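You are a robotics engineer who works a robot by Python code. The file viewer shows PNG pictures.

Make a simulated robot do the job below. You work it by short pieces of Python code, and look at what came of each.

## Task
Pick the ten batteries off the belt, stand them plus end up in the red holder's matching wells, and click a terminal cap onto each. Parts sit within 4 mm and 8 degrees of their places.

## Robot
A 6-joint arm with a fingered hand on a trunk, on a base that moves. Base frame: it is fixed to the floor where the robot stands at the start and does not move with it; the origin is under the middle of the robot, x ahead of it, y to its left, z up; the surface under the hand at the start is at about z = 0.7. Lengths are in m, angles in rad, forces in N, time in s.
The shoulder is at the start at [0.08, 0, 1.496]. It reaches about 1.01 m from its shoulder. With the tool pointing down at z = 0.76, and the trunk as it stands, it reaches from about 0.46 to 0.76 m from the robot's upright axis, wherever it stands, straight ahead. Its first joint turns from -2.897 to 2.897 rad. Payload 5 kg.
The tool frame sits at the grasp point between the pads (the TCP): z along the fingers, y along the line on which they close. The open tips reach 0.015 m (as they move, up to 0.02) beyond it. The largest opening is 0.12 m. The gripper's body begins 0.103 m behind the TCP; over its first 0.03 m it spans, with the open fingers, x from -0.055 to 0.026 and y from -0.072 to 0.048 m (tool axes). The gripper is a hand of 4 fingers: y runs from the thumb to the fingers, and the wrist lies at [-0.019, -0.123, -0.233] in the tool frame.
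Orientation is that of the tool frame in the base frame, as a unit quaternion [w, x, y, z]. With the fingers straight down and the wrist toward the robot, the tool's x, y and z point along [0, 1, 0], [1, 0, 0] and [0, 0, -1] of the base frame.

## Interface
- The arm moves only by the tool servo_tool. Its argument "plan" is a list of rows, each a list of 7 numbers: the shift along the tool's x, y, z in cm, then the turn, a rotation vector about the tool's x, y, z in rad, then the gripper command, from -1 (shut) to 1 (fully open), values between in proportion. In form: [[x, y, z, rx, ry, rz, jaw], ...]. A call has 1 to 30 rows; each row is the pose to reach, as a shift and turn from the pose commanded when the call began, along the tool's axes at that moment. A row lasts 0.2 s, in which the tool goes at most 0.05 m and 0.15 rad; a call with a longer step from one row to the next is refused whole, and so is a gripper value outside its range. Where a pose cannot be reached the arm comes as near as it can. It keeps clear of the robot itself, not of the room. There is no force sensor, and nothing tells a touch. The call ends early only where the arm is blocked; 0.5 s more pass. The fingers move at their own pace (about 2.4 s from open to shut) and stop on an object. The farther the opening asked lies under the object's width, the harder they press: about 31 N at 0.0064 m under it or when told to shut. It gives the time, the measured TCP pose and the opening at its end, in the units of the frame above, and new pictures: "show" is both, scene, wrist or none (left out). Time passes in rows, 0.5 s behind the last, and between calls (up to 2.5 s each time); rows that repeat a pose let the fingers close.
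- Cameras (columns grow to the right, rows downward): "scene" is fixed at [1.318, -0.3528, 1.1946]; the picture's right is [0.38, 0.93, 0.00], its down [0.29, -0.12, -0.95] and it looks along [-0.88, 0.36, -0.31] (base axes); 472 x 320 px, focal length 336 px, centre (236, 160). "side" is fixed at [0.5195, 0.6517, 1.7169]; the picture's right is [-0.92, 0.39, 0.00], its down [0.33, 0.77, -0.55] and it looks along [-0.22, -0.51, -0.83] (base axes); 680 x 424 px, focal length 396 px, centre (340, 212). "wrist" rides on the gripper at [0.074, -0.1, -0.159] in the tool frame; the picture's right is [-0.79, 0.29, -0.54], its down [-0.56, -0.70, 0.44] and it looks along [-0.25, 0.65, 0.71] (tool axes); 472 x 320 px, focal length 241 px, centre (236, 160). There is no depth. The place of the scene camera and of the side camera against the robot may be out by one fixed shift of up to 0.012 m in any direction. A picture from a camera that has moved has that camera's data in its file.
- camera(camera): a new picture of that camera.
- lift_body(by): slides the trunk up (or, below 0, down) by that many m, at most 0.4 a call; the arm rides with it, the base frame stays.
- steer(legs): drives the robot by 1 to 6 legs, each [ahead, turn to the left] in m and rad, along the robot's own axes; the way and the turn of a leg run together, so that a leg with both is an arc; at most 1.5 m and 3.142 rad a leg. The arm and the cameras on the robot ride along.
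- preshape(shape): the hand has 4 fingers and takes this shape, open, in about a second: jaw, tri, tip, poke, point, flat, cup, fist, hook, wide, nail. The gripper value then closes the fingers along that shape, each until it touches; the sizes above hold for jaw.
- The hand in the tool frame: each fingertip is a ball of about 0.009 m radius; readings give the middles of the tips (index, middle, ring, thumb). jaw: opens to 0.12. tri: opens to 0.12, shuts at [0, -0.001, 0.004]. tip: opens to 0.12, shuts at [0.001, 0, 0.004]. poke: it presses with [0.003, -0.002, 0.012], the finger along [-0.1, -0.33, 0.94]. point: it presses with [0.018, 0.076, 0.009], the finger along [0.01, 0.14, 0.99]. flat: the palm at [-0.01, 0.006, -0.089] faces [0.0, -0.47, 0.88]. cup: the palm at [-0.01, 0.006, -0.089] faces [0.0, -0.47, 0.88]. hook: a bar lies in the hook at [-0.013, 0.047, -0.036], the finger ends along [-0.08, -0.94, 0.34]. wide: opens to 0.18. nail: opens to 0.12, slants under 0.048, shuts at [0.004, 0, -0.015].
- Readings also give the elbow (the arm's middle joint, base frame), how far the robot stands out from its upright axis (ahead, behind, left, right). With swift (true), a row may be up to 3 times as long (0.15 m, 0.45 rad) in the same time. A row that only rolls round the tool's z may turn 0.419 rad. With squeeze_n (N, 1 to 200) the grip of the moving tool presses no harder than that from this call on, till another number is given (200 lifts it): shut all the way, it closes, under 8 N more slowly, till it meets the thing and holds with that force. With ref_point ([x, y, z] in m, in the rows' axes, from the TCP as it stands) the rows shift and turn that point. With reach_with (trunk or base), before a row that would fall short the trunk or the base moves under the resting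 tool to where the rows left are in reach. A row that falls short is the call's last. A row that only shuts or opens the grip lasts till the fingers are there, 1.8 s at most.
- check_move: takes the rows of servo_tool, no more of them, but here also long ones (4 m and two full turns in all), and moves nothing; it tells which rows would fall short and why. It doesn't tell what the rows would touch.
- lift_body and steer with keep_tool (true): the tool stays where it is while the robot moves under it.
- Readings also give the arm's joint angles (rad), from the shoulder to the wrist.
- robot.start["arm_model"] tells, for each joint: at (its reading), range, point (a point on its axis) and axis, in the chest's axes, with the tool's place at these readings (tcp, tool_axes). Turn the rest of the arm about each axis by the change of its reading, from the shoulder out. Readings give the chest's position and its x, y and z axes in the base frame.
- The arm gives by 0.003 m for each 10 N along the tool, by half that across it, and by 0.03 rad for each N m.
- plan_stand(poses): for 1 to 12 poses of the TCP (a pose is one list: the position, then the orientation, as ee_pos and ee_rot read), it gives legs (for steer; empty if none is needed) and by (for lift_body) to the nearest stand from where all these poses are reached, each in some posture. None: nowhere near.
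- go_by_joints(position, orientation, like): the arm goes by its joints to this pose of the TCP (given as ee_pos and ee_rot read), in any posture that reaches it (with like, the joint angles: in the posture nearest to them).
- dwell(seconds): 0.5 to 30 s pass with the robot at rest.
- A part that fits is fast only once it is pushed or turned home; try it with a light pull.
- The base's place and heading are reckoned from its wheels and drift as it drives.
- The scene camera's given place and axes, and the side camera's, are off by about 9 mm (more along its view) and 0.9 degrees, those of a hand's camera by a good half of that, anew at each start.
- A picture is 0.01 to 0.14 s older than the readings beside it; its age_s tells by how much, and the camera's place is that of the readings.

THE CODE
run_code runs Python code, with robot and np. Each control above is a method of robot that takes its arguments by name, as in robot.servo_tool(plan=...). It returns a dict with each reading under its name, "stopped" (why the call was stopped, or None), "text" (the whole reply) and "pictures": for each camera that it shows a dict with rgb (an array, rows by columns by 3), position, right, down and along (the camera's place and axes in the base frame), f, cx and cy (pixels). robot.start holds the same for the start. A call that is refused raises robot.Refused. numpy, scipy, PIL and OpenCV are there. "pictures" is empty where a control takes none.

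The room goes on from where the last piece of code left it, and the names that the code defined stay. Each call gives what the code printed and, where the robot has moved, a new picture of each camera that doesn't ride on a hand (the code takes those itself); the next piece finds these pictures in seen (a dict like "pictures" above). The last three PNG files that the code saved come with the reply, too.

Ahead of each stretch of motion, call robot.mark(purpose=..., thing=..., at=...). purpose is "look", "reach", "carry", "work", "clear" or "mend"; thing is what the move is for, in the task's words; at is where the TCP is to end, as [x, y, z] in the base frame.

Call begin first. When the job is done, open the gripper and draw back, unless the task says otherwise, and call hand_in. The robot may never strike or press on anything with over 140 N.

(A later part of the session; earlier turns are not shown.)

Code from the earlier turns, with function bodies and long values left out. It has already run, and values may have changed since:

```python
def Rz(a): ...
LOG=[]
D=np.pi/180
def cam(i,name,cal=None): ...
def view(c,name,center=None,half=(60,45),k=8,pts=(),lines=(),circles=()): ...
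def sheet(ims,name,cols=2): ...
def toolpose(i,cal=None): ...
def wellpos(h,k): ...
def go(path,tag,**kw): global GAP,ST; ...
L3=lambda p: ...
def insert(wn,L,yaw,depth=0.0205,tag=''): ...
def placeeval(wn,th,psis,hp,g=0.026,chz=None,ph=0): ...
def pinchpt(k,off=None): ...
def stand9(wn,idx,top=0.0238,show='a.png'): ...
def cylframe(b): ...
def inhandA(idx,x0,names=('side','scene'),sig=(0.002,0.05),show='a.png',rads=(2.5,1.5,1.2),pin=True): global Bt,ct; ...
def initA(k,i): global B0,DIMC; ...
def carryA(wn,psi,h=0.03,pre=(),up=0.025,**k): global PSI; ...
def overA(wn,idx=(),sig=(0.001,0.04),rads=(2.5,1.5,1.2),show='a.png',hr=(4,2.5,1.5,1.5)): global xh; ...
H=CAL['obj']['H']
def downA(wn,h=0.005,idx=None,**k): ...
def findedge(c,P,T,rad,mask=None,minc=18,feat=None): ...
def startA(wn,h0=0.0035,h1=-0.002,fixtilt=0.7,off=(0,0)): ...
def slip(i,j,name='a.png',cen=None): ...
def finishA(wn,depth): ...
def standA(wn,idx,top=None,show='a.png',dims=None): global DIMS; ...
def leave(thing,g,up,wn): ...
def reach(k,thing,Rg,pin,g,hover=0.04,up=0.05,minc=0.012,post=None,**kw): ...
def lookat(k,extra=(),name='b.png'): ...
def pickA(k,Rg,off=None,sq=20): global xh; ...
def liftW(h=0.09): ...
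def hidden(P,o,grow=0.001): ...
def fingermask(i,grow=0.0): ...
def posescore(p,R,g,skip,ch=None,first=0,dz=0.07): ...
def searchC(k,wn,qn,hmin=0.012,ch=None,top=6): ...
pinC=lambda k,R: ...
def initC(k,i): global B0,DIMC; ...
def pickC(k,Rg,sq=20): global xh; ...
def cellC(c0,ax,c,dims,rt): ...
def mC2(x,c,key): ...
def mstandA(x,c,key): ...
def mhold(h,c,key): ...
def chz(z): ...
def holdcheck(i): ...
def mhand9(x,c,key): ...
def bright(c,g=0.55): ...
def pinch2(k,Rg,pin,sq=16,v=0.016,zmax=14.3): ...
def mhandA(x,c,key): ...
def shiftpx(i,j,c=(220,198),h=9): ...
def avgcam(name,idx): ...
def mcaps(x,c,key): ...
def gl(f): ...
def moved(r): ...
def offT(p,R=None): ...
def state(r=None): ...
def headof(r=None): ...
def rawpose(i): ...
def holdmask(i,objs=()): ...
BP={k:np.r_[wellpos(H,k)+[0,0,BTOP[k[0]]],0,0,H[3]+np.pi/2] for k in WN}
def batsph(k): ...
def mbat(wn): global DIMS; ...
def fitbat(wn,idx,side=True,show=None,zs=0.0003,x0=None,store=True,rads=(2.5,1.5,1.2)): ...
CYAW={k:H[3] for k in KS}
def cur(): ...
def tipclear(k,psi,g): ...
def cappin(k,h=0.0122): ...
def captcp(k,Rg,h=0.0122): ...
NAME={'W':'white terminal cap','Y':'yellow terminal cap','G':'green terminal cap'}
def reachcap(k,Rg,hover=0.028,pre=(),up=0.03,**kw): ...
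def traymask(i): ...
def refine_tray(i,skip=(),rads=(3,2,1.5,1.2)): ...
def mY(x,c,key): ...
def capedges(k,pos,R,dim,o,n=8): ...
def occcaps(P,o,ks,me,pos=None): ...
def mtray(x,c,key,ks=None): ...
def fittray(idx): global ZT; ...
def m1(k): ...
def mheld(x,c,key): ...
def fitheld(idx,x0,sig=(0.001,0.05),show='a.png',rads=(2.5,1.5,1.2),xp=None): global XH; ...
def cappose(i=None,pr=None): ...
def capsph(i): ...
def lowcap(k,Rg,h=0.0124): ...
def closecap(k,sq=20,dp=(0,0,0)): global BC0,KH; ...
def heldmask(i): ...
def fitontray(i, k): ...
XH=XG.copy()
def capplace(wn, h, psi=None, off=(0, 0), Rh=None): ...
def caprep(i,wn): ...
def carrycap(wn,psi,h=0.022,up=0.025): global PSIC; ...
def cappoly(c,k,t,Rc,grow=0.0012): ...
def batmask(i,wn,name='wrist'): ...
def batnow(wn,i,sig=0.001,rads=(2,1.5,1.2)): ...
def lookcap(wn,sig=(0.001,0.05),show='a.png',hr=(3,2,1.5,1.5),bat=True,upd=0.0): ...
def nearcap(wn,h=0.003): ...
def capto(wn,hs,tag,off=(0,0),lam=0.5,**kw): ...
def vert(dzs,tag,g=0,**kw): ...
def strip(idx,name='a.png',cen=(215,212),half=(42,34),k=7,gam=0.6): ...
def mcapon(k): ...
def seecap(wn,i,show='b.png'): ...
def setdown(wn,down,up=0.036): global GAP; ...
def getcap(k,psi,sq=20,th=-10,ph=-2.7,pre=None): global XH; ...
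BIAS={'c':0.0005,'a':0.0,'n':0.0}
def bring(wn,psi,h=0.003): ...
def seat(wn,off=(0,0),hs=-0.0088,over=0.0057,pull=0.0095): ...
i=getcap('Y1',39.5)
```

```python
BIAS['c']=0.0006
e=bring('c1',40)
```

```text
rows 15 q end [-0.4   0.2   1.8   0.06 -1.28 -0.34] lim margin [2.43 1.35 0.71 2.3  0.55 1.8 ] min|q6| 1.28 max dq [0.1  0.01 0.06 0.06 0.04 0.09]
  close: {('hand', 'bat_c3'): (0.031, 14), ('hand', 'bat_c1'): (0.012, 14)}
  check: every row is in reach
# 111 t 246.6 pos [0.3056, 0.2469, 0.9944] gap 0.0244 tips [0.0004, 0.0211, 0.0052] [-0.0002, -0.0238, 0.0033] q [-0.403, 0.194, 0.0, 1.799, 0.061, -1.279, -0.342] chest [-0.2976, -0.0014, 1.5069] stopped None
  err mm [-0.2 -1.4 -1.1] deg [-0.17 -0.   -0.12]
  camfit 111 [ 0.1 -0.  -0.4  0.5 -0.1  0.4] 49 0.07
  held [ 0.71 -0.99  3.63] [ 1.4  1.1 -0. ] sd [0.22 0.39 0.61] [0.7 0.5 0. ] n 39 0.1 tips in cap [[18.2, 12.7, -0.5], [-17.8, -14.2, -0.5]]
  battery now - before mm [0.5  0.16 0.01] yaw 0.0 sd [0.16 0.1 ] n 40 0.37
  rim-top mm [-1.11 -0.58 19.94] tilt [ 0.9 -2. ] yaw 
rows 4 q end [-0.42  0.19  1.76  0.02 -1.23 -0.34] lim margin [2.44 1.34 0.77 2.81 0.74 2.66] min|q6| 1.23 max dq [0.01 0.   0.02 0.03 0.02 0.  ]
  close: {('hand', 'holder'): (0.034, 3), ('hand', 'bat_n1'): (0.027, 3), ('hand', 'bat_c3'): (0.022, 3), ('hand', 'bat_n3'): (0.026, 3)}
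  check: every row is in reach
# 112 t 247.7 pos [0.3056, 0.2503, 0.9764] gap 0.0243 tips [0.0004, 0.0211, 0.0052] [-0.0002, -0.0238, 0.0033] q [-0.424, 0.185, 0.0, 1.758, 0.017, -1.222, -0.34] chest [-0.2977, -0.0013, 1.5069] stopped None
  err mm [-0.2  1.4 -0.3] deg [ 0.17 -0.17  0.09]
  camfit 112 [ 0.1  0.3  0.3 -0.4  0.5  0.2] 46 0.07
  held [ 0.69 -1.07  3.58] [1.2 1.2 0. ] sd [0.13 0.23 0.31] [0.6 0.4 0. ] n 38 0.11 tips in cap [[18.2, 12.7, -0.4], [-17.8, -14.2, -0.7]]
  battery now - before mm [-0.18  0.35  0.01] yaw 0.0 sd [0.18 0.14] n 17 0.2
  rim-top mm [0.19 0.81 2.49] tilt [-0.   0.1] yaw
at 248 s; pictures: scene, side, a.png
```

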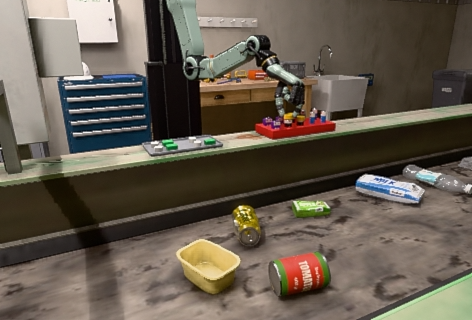

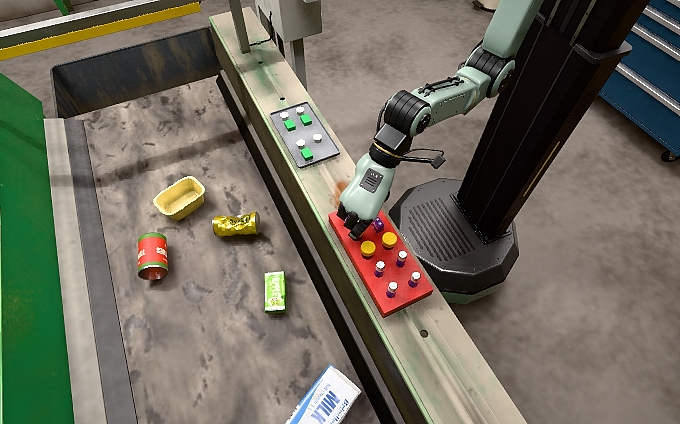

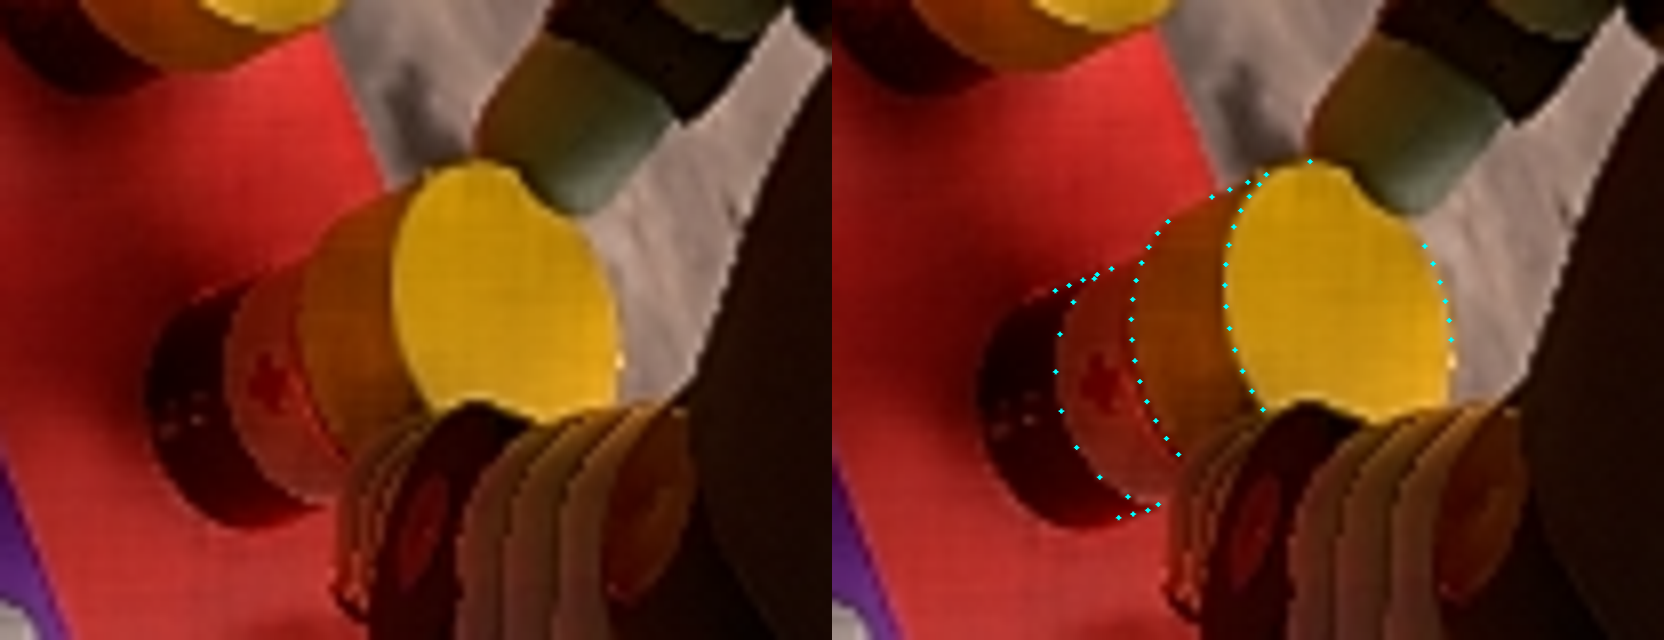

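```python
i=seat('c1',off=(0,0.0001),hs=-0.009,pull=0.0105)
```

```text
# 113 t 248.7 pos [0.3068, 0.2492, 0.9695] gap 0.0243 tips [0.0004, 0.0211, 0.0052] [-0.0002, -0.0238, 0.0033] q [-0.422, 0.18, 0.0, 1.742, 0.019, -1.201, -0.342] chest [-0.2978, -0.0012, 1.5069] stopped None
  err mm [ 0.1  0.2 -0.1] deg [ 0.07 -0.02  0.04]
  camfit 113 [-0.   0.1 -0.   0.2  0.   0.1] 51 0.09
  held [ 0.73 -1.13  3.43] [2.  2.5 0. ] sd [0.23 0.41 0.63] [0.7 0.5 0. ] n 37 0.1 tips in cap [[18.3, 12.7, -0.3], [-17.7, -14.2, -1.0]]
  rim-top mm [-0.52  0.51 -5.03] tilt [ 1.3 -0.7] yaw 
  shift in hand [ 0.  -0.1 -0.1] [0.8 1.2 0. ] hand over aim -0.2
# 114 t 249.8 pos [0.3063, 0.2494, 0.9639] gap 0.0253 tips [0.0011, 0.0195, 0.0051] [-0.0002, -0.0238, 0.0033] q [-0.424, 0.176, 0.0, 1.726, 0.017, -1.178, -0.34] chest [-0.2969, -0.0025, 1.5086] stopped None
  err mm [0.6 0.8 4.6] deg [ 0.16 -0.26 -0.04]
  camfit 114 [ 0.2  0.1 -0.4  0.7  0.2  0.7] 56 0.11
  held [ 0.23 -1.57  1.93] [1.3 1.9 0. ] sd [0.29 0.51 0.82] [0.9 0.5 0. ] n 36 0.11 tips in cap [[16.9, 12.8, -2.0], [-17.3, -13.8, -2.5]]
  rim-top mm [-0.51  0.36 -9.19] tilt [ 0.5 -0.1] yaw 
  hand over aim 4.0
# 115 t 250.9 pos [0.3055, 0.249, 0.9692] gap 0.0232 tips [0.0017, 0.0198, 0.0045] [0.0003, -0.0238, 0.004] q [-0.424, 0.18, 0.0, 1.742, 0.017, -1.201, -0.34] chest [-0.2971, -0.0015, 1.5082] stopped None
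  err mm [ 0.4  0.4 -4.2] deg [-0.07  0.21  0.08]
  camfit 115 [-0.1  0.3  0.6  0.2  0.3  0.2] 49 0.08
  held [ 0.86 -1.63  3.36] [2.8 1.1 0. ] sd [0.26 0.46 0.75] [0.7 0.5 0. ] n 38 0.08 tips in cap [[16.9, 13.2, -0.6], [-17.4, -13.8, -1.2]]
  rim-top mm [-0.32  0.99 -4.67] tilt [-0.1 -1.5] yaw 
  lifted mm 4.5
at 251 s; pictures: scene, side, b.png, a.png
```

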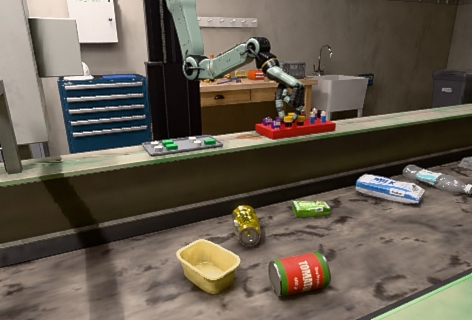

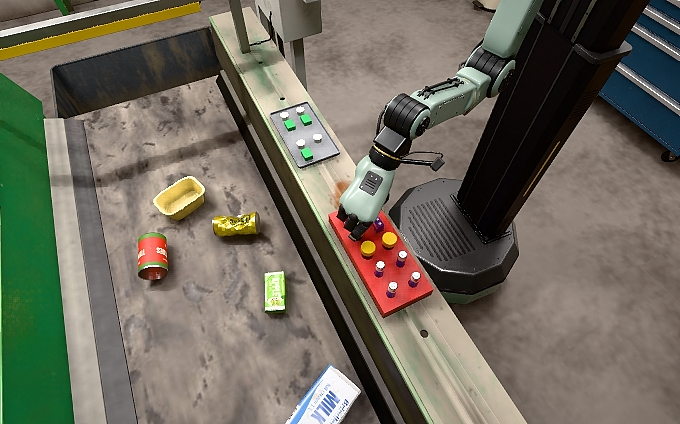

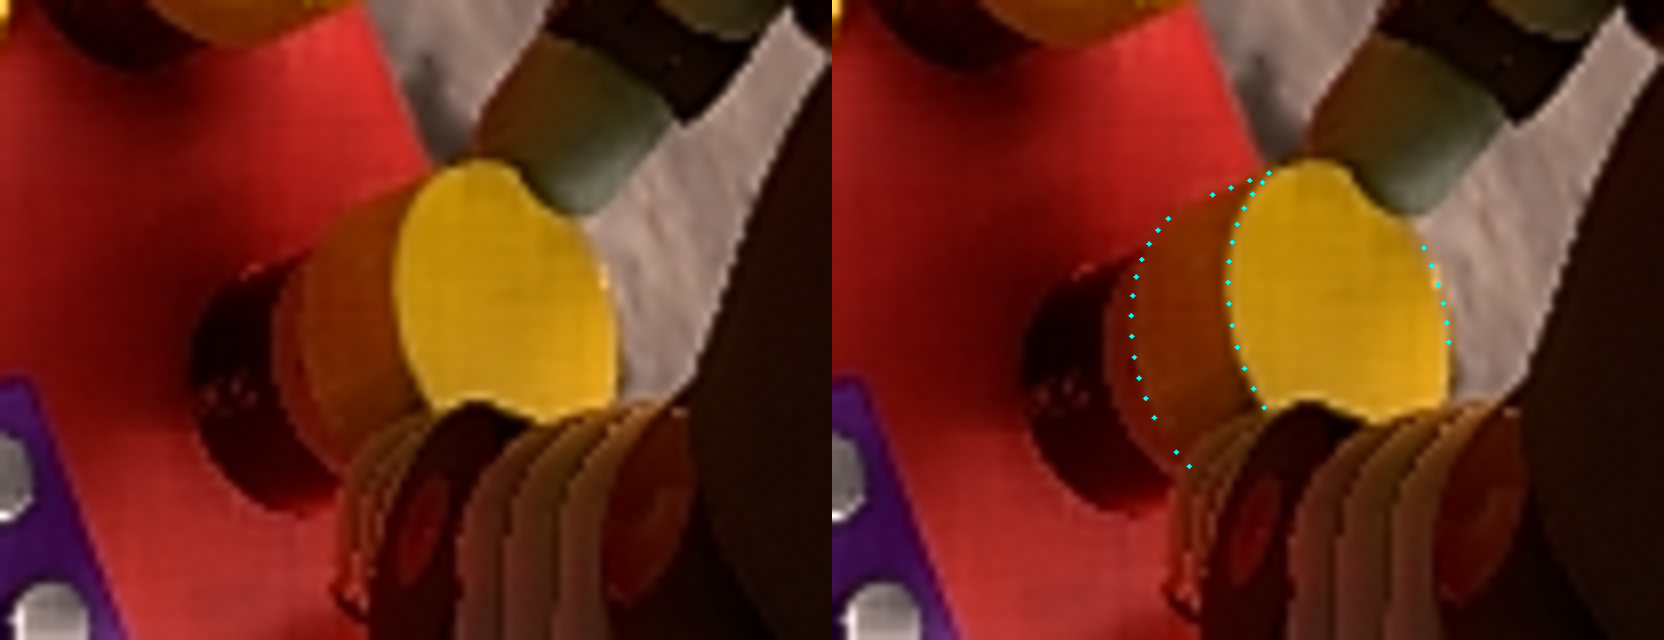

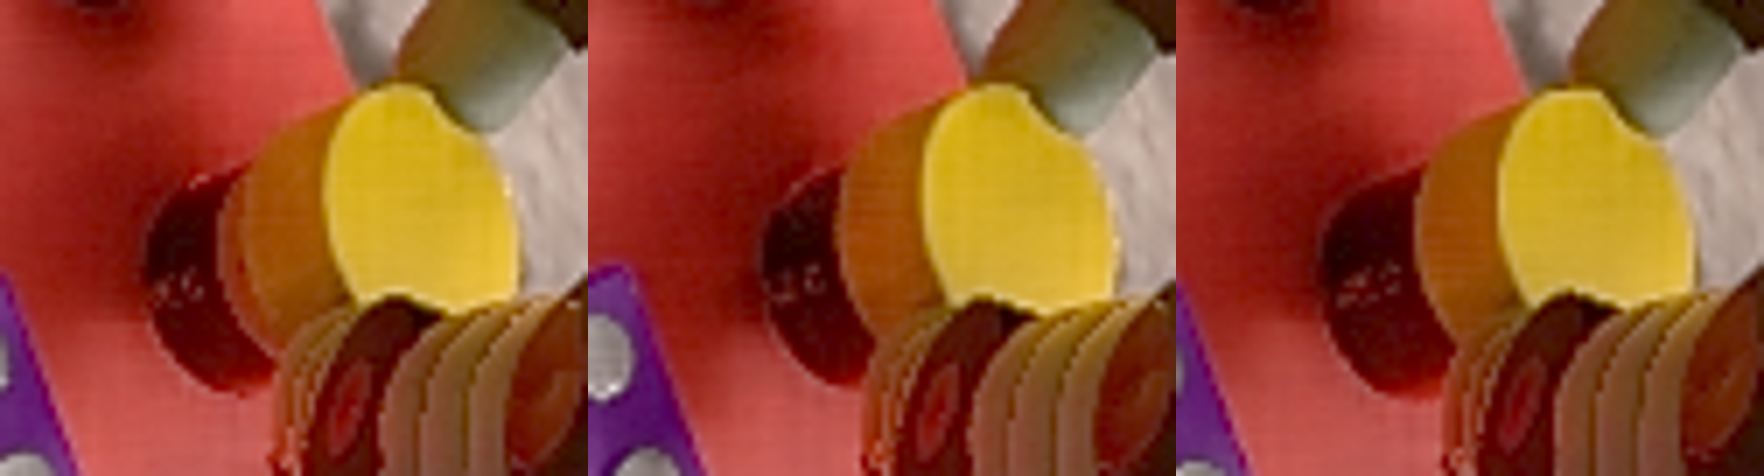

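```python
i=setdown('c1',seat.lift+0.0003)
for wn in ('n1','n2','n3'): fitbat(wn,[j for j in (83,87,97,107,111,i)],zs=0.0002)
_lowcap=lowcap
def lowcap(k,Rg,h=None): return _lowcap(k,Rg,0.0125)
i=getcap('G3',CYAW['G3']/D,ph=-1.9)
```

```text
# 116 t 251.6 pos [0.3069, 0.2489, 0.9662] gap 0.0237 tips [0.0017, 0.0198, 0.0045] [0.0003, -0.0238, 0.004] q [-0.422, 0.178, 0.0, 1.733, 0.019, -1.19, -0.342] chest [-0.2969, -0.0015, 1.5082] stopped None
  err mm [ 0.6 -0.5  1.7] deg [0.   0.03 0.02]
  check: every row is in reach
# 117 t 253.8 pos [0.3069, 0.2478, 0.9998] gap 0.0365 tips [-0.0007, 0.0286, 0.0054] [-0.0002, -0.0299, 0.0042] q [-0.421, 0.201, 0.0, 1.808, 0.019, -1.286, -0.34] chest [-0.2972, -0.0017, 1.5082] stopped None
  err mm [ 0.6 -0.8 -0.7] deg [ 0.06 -0.05  0.04]
  camfit 117 [-0.2  0.2  0.6  0.6 -0.1  0.4] 48 0.07
  c1 cap top - well mm [-0.5 -0.1 30.9] over battery top 4.3 tilt [1.1 0.1] yaw 0.0 sd [0.2 0.1 0.3]
n1 top-well mm [ 0.17  0.17 22.55] tilt [ 1.1 -0. ] yaw -0.6 sd [0.11 0.06 0.12] [(83, 63, 0.21), (87, 46, 0.4), (97, 60, 0.42), (111, 63, 0.16), (117, 57, 0.26), (79, 63, 0.22)]
n2 top-well mm [-1.05  0.47 22.79] tilt [-0.1 -0.1] yaw -0.3 sd [0.2 0.3 0.2] [(79, 63, 0.2)]
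n3 top-well mm [-0.06  0.44 22.73] tilt [1.  0.4] yaw 0.8 sd [0.08 0.04 0.12] [(83, 63, 0.13), (87, 60, 0.12), (97, 60, 0.33), (107, 37, 0.19), (111, 63, 0.35), (117, 63, 0.38), (79, 63, 0.46)]
tip room (0.0265, 'W4')
rows 11 q end [ 0.09  0.09  1.8  -0.05 -1.19 -0.2 ] lim margin [2.46 1.25 0.68 2.81 0.69 2.67] min|q6| 1.19 max dq [0.07 0.02 0.03 0.01 0.04 0.02]
  close: {('hand', 'ledge'): (0.034, 10), ('hand', 'tray'): (0.016, 10), ('hand', 'bat_c1'): (0.028, 0)}
  check: every row is in reach
# 118 t 256.5 pos [0.3238, -0.0468, 0.9484] gap 0.0307 tips [0.0007, 0.025, 0.0047] [0.0003, -0.0275, 0.004] q [0.086, 0.091, 0.0, 1.803, -0.054, -1.197, -0.195] chest [-0.2972, -0.0017, 1.5082] stopped None
  err mm [-1.   0.4  1.8] deg [-0.03 -0.1  -0.15]
  camfit 118 [ 0.3 -0.2  1.3  0.2  0.2  0.3] 190 0.17
  cap moved [ 0.11  0.   -0.  ] -0.2
  check: every row is in reach
# 119 t 257.9 pos [0.3248, -0.0473, 0.9219] gap 0.0307 tips [0.0007, 0.025, 0.0047] [0.0003, -0.0275, 0.004] q [0.087, 0.086, 0.0, 1.726, -0.054, -1.115, -0.192] chest [-0.2975, -0.0016, 1.5082] stopped None
  err mm [ 0.2 -0.5  1.7] deg [-0.04 -0.08 -0.13]
  camfit 119 [ 0.4 -0.2  1.3 -0.2 -0.2  0.3] 195 0.17
  tips about cap (along, across, over floor) [[26.0, -0.3, 13.8], [-26.5, -0.4, 12.7]]
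# 120 t 259.0 pos [0.3246, -0.0475, 0.9208] gap 0.0168 tips [0.0014, 0.0169, 0.005] [-0.0012, -0.0193, 0.0036] q [0.087, 0.086, 0.0, 1.726, -0.056, -1.115, -0.192] chest [-0.2971, -0.0017, 1.5082] stopped None
  err mm [-0.1 -0.6  0.3] deg [-0.07  0.01 -0.03]
  camfit 120 [-0.4 -0.3  1.1 -0.2 -0.4  0.2] 147 0.2
  prior [ 0.63 -0.9   2.95]
  held [0.88 0.   2.66] [-0.6  0.6  1.8] sd [0.22 0.42 0.68] [0.4 0.7 0.3] n 62 0.1 tips in cap [[17.0, -0.5, -1.6], [-19.3, -1.5, -1.4]]
  tips over floor [12.4, 13.1]
  on tray [0.78 0.19 2.97] [-0.5  0.5  2. ]
at 259 s; pictures: scene, side, b.png, a.png
```

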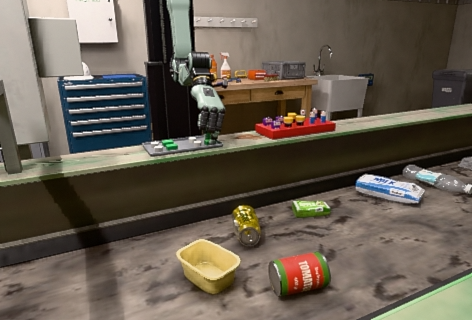

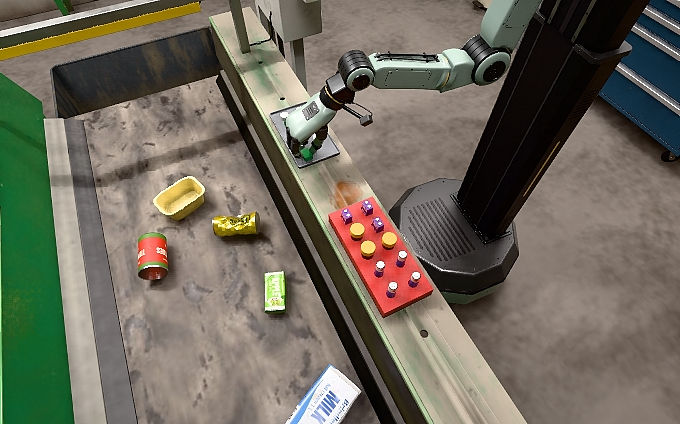

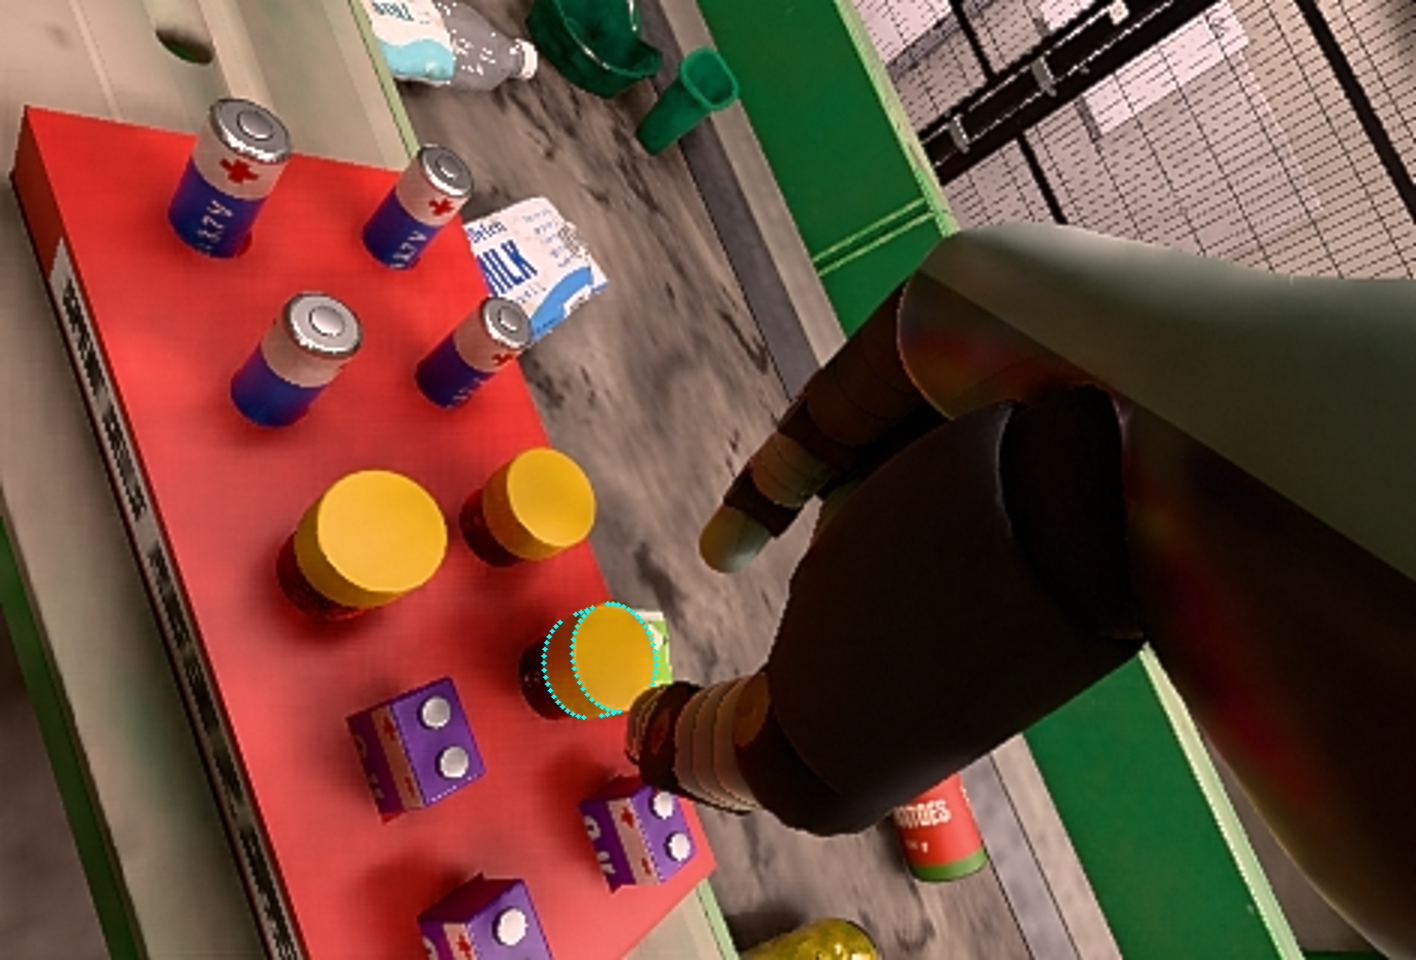

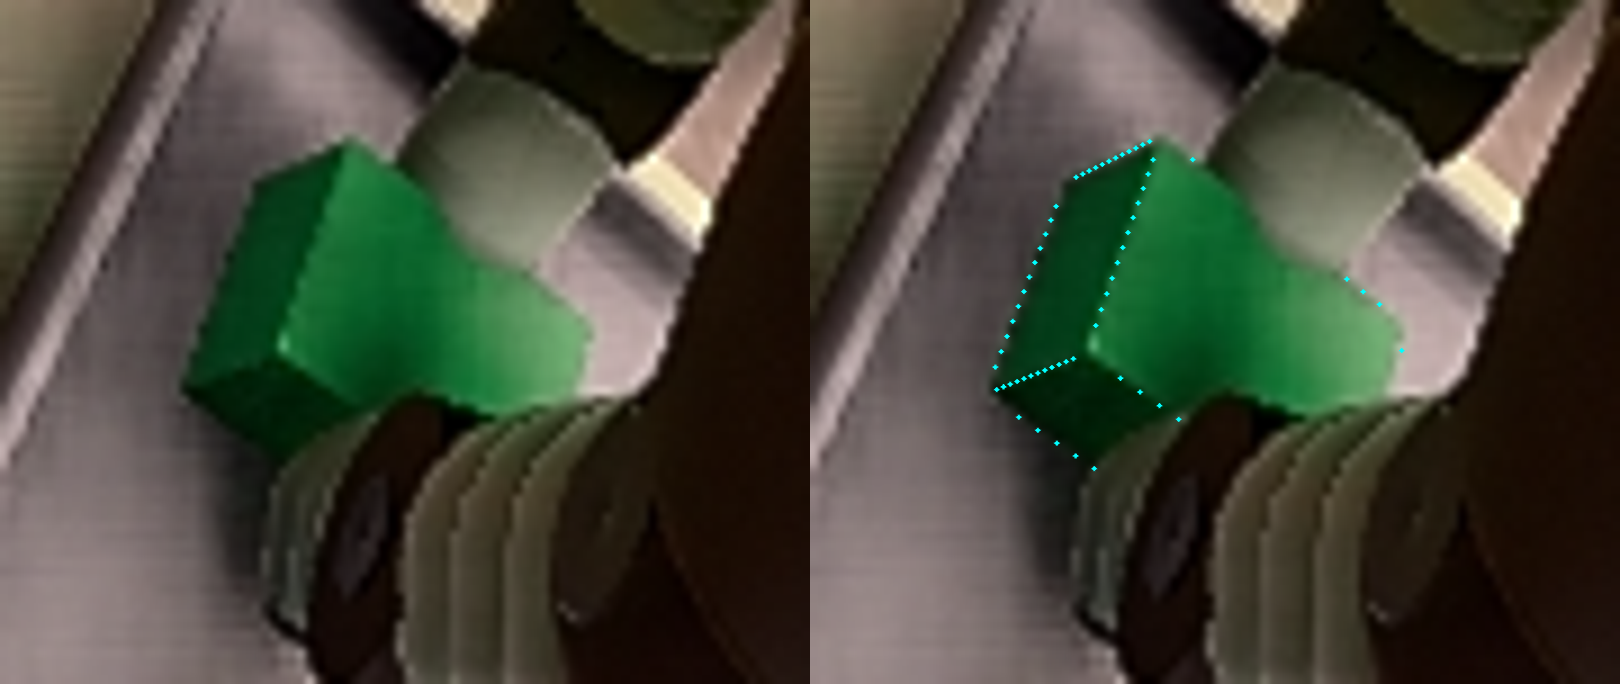

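```python
e=bring('n3',3.5,h=0.0035)
```

```text
rows 14 q end [-0.65  0.15  1.85 -0.5  -1.49  0.47] lim margin [2.21 1.24 0.63 2.37 0.47 2.53] min|q6| 1.12 max dq [0.1  0.01 0.05 0.06 0.06 0.08]
  close: {('hand', 'bat_c1'): (0.022, 13), ('hand', 'bat_n3'): (0.016, 13), ('hand', 'bat_c2'): (0.03, 13)}
  check: every row is in reach
# 121 t 262.3 pos [0.2509, 0.2449, 0.9901] gap 0.019 tips [0.0023, 0.0175, 0.0052] [-0.0002, -0.02, 0.0028] q [-0.651, 0.154, 0.0, 1.852, -0.49, -1.496, 0.468] chest [-0.2972, -0.0014, 1.5082] stopped None
  err mm [-0.7  0.9 -0.3] deg [0.04 0.37 0.07]
  camfit 121 [-0.6 -0.3 -0.3  0.7  0.4 -0.2] 61 0.09
  held [0.53 0.59 3.63] [-0.   0.9  1.4] sd [0.23 0.44 0.71] [0.5 0.7 0.4] n 61 0.15 tips in cap [[17.0, 1.0, -1.0], [-20.6, 0.0, -0.1]]
  battery now - before mm [ 1.12 -1.64  0.02] yaw 0.3 sd [0.14 0.12] n 37 0.15
  rim-top mm [-1.55  0.95 21.4 ] tilt [ 0.8 -0.6] yaw -0.6
rows 4 q end [-0.65  0.13  1.82 -0.5  -1.44  0.48] lim margin [2.21 1.28 0.72 2.36 0.53 2.52] min|q6| 1.44 max dq [0.   0.01 0.02 0.01 0.03 0.01]
  close: {('hand', 'holder'): (0.031, 3), ('hand', 'bat_n2'): (0.032, 3), ('hand', 'bat_c1'): (0.013, 3), ('hand', 'bat_c2'): (0.032, 3)}
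  check: every row is in reach
# 122 t 263.4 pos [0.2509, 0.2437, 0.9744] gap 0.019 tips [0.0023, 0.0175, 0.0052] [-0.0002, -0.02, 0.0028] q [-0.651, 0.133, 0.0, 1.82, -0.499, -1.433, 0.478] chest [-0.2971, -0.0015, 1.5082] stopped None
  err mm [ 0.  -0.5  0.6] deg [0.03 0.02 0.28]
  camfit 122 [-0.7  0.1  1.8  0.1  0.4  0.2] 90 0.13
  held [0.7  0.61 3.7 ] [0.5 1.8 1.3] sd [0.12 0.21 0.31] [0.4 0.6 0.3] n 62 0.14 tips in cap [[17.0, 0.9, -0.7], [-20.6, -0.2, -0.3]]
  battery now - before mm [-0.07 -0.13 -0.  ] yaw -0.2 sd [0.83 0.56] n 6 0.06
  rim-top mm [-0.35 -0.57  3.85] tilt [ 0.9 -0.6] yaw 0.0
at 263 s; pictures: scene, side, a.png
```

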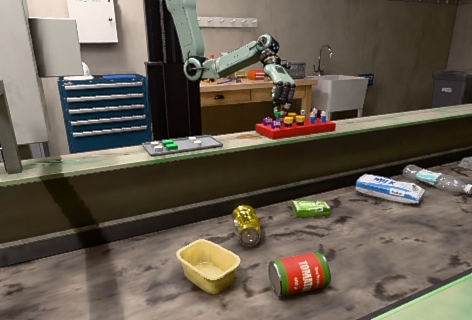

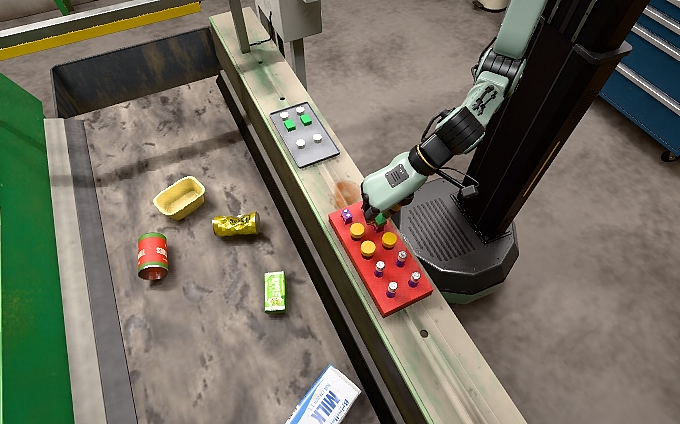

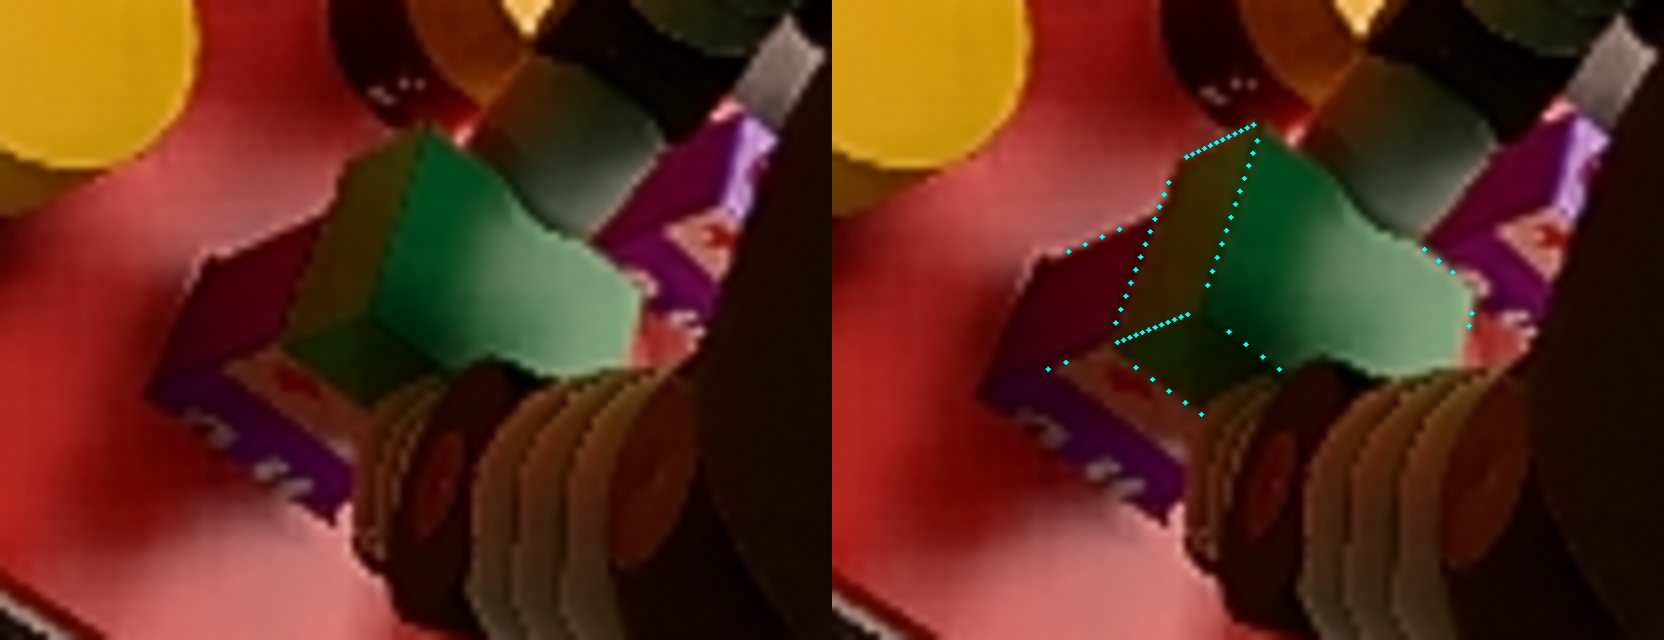

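```python
xn=BP['n3'].copy();x_old=xn.copy();x_old[:3]=wellpos(H,'n3')+Rz(H[3])@np.array([-0.00006,0.00044,0.02273]);x_old[3:5]=0
ims=[]
for j in (121,122):
    c=dict(cam(j,'wrist'));c['rgb']=(255*(c['rgb']/255.)**0.6).astype(np.uint8);P,T,K=mbat('n3')(x_old,c,j);Ph,_,Kh=mhold(H,c,j)
    w=wellpos(H,'n3');rim=np.array([w+Rz(H[3])@np.array([sx*H[11]/2,sy*H[12]/2,0]) for sx,sy in((1,1),(1,-1),(-1,-1),(-1,1),(1,1))])
    ims.append(view(c,None,(205,218),(40,32),11,pts=P[K],lines=[rim]))
sheet(ims,'a.png',2)
c=cam(122,'wrist');view(c,'b.png',None,k=3,pts=mhold(H,c,122)[0][LOG[122]['hob'][2]])
```

```text
at 263 s; pictures: a.png, b.png
```

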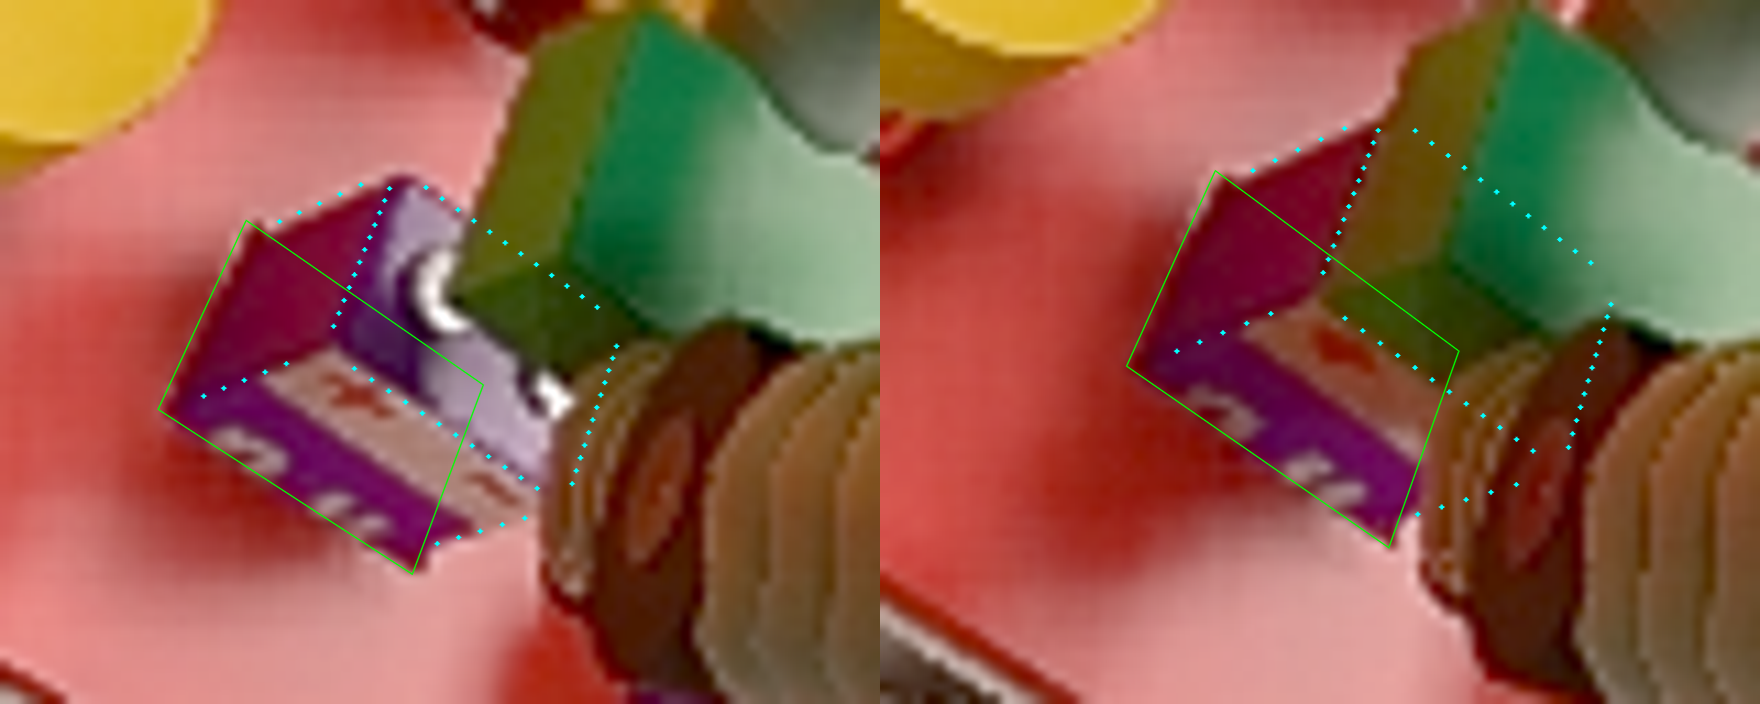

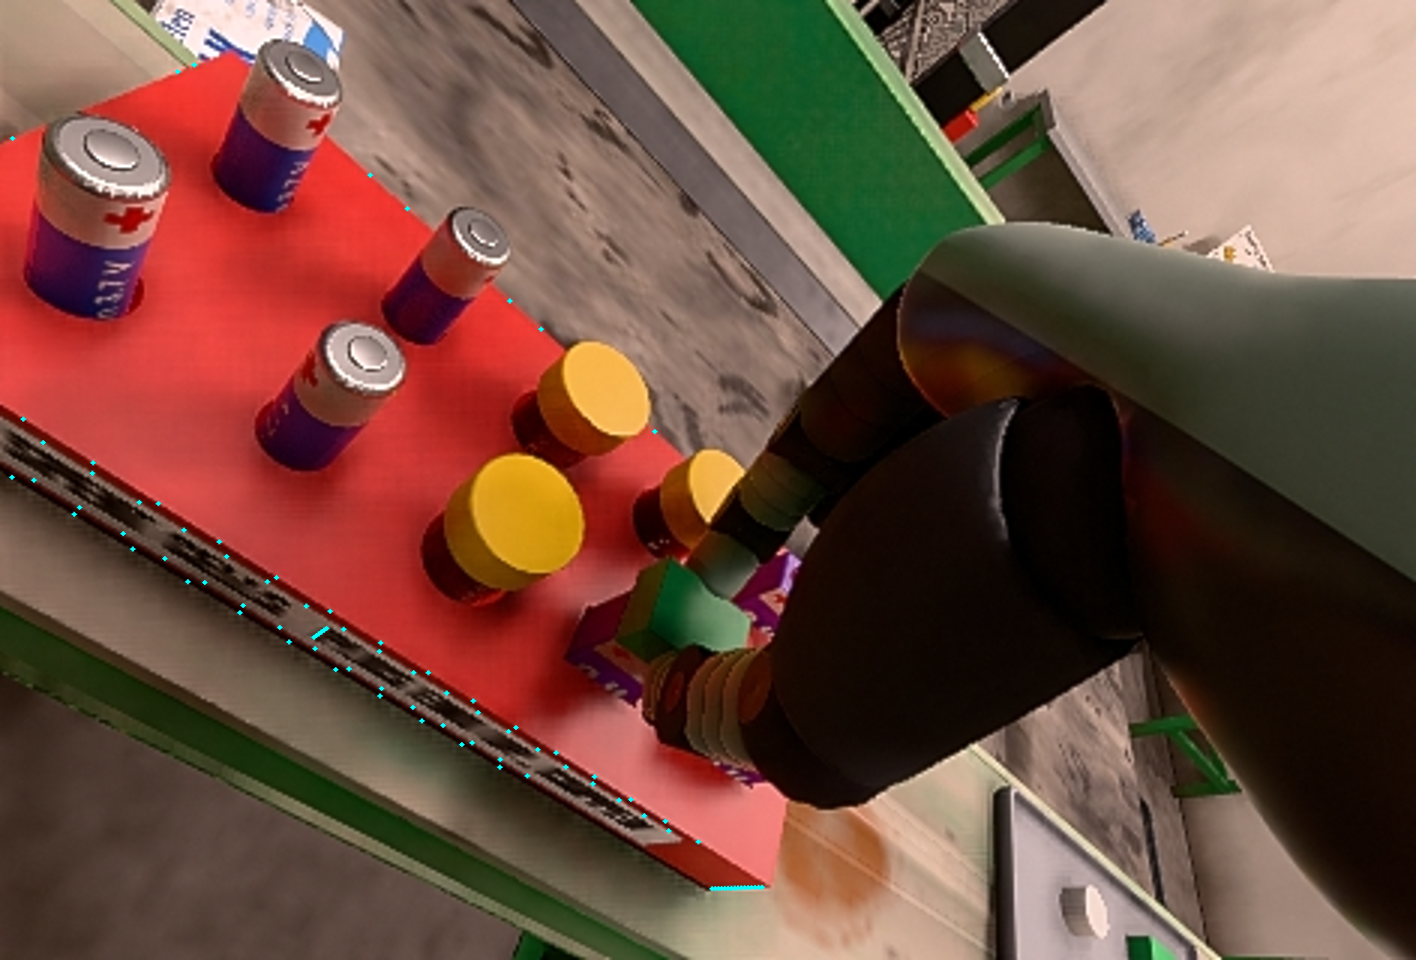

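```python
def seat(wn,off=(0,0),hs=-0.009,over=0.0057,pull=0.0105):
    X0=XH.copy();robot.mark(purpose='work',thing=NAME[KH[0]],at=L3(capplace(wn,hs,PSIC)[0]));h1=max(-0.005,hs+0.0025)
    i0=capto(wn,[0.0012,-0.0012,h1],'capon',off=off);e=lookcap(wn,sig=(0.001,0.05),bat=False,show='b.png');dz=(toolpose(i0)[0]-LOG[i0]['tgt'][0])[2]
    print('  shift in hand',((XH-X0)[:3]*1000).round(1),((XH-X0)[3:]/D).round(1),'hand over aim',round(dz*1000,1))
    if e[2]>h1+0.002 or np.abs((XH-X0)[3:]).max()>0.07: print('NOT ON');return
    return press(wn,off,hs,over,pull,i0)
def press(wn,off,hs,over,pull,i0):
    h=hs-over;ip=capto(wn,[hs+0.001,hs-over/2,h+0.001,h,h],'press',off=off,lam=0);e=lookcap(wn,sig=(0.002,0.06),bat=False,show=None);dz=(toolpose(ip)[0]-LOG[ip]['tgt'][0])[2];print('  hand over aim',round(dz*1000,1));hp=e[2]
    if abs(e[2]-hs)>0.002 or dz<0.002: print('CHECK');strip([i0,ip]);return
    i=vert([0.003,0.006,pull],wn+'pull');e=lookcap(wn,sig=(0.002,0.06),bat=False,show=None);strip([i0,ip,i]);seat.lift=e[2]-hp;print('  lifted mm',round(seat.lift*1000,1));return i
i=seat('n3',off=(-0.0001,-0.0001),hs=-0.0063)
```

```text
# 123 t 264.3 pos [0.2512, 0.244, 0.9658] gap 0.019 tips [0.0023, 0.0175, 0.0052] [-0.0002, -0.02, 0.0028] q [-0.653, 0.127, 0.0, 1.801, -0.501, -1.412, 0.489] chest [-0.297, -0.0015, 1.5082] stopped None
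  err mm [-0.   0.4 -0.8] deg [-0.07  0.03  0.37]
  camfit 123 [0.4 0.3 1.4 0.4 0.2 0.6] 95 0.1
  held [0.24 1.4  4.62] [0.6 1.6 1.5] sd [0.21 0.39 0.61] [0.4 0.6 0.3] n 62 0.14 tips in cap [[16.2, 1.4, 0.0], [-21.5, 0.5, 0.5]]
  rim-top mm [ 0.13 -0.36 -5.9 ] tilt [ 0.8 -0.6] yaw 0.5
  shift in hand [-0.5  0.8  0.9] [ 0.1 -0.1  0.2] hand over aim -1.3
# 124 t 265.8 pos [0.2525, 0.2453, 0.9616] gap 0.0189 tips [0.0023, 0.0175, 0.0052] [-0.0008, -0.0188, 0.003] q [-0.653, 0.126, 0.0, 1.789, -0.504, -1.396, 0.497] chest [-0.2976, -0.0019, 1.5082] stopped None
  err mm [1.5 0.7 2.5] deg [ 0.07 -0.19  0.17]
  camfit 124 [0.3 0.2 1.4 0.7 0.5 0.9] 96 0.09
  held [-0.65  2.21  4.2 ] [-0.   1.6  1.6] sd [0.29 0.56 0.89] [0.4 0.7 0.3] n 60 0.07 tips in cap [[15.4, 2.3, -0.6], [-21.0, 0.7, -0.1]]
  rim-top mm [ 1.39 -0.69 -9.75] tilt [ 0.5 -0. ] yaw 0.5
  hand over aim 1.6
CHECK
at 266 s; pictures: scene, side, b.png, a.png
```

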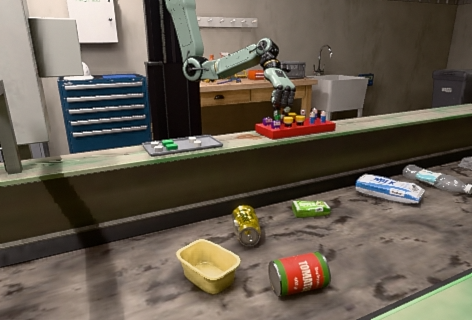

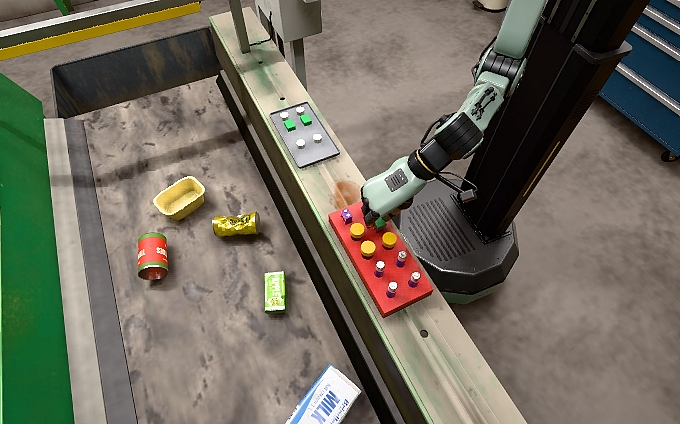

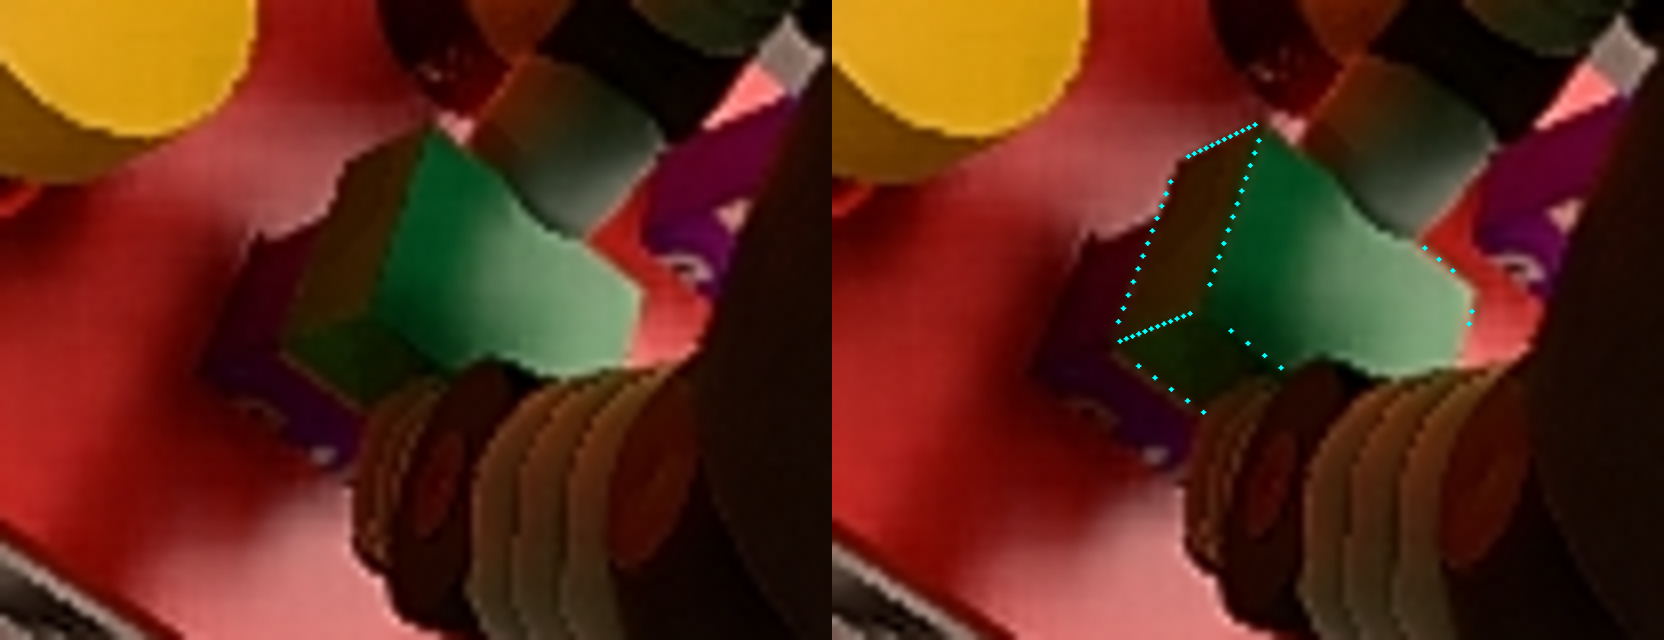

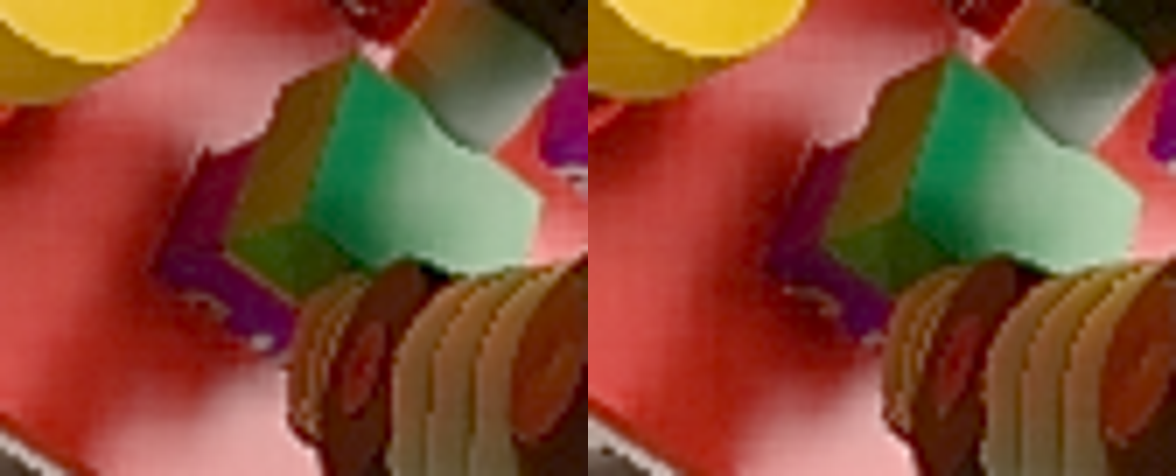

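```python
i0=123;p,R=cur()[:2]
go([(p-[0.0004,0,0.0015],R,0),(p-[0.0006,0,0.003],R,0),(p-[0.0006,0,0.003],R,0)],'n3press2');ip=len(LOG)-1;e=lookcap('n3',sig=(0.001,0.06),bat=False,show=None);hp=e[2]
print('hand sank',((toolpose(ip)[0]-toolpose(ip-1)[0])*1000).round(1))
i=vert([0.003,0.006,0.0105],'n3pull');e=lookcap('n3',sig=(0.001,0.06),bat=False,show=None);strip([i0,ip,i]);seat.lift=e[2]-hp;print('lifted',seat.lift)
```

```text
# 125 t 266.5 pos [0.2513, 0.2443, 0.9604] gap 0.0189 tips [0.0023, 0.0175, 0.0052] [0.0003, -0.0188, 0.0029] q [-0.654, 0.122, 0.0, 1.789, -0.504, -1.395, 0.501] chest [-0.2977, -0.003, 1.5082] stopped None
  err mm [ 0.3 -0.6  3. ] deg [ 0.09 -0.05  0.04]
  camfit 125 [ 0.4  0.5  1.   0.3 -0.5  0.3] 101 0.1
  held [-0.8   2.56  4.13] [-0.   1.5  1.7] sd [0.23 0.45 0.71] [0.5 0.6 0.3] n 58 0.09 tips in cap [[15.1, 2.4, -0.7], [-21.3, 2.0, -0.3]]
  rim-top mm [ 1.15 -0.85 -9.96] tilt [ 0.3 -0.1] yaw 0.5
hand sank [-0.6 -0.1 -0.3]
# 126 t 267.6 pos [0.2504, 0.245, 0.9656] gap 0.0182 tips [0.0023, 0.0175, 0.0052] [0.0003, -0.02, 0.0041] q [-0.654, 0.126, 0.0, 1.805, -0.501, -1.414, 0.489] chest [-0.2976, -0.0012, 1.5091] stopped None
  err mm [-0.2  0.5 -3.9] deg [-0.15  0.23  0.1 ]
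  camfit 126 [0.3 0.2 1.2 0.5 0.6 0.5] 96 0.09
  held [0.34 1.16 5.1 ] [-0.8 -1.3  0.6] sd [0.22 0.42 0.66] [0.5 0.7 0.3] n 61 0.12 tips in cap [[16.4, 1.7, -0.2], [-21.2, 0.4, 0.8]]
  rim-top mm [-0.26 -0.19 -5.16] tilt [-2.2  0.8] yaw -0.5
lifted 0.004804810788189839
at 268 s; pictures: scene, side, a.png
```

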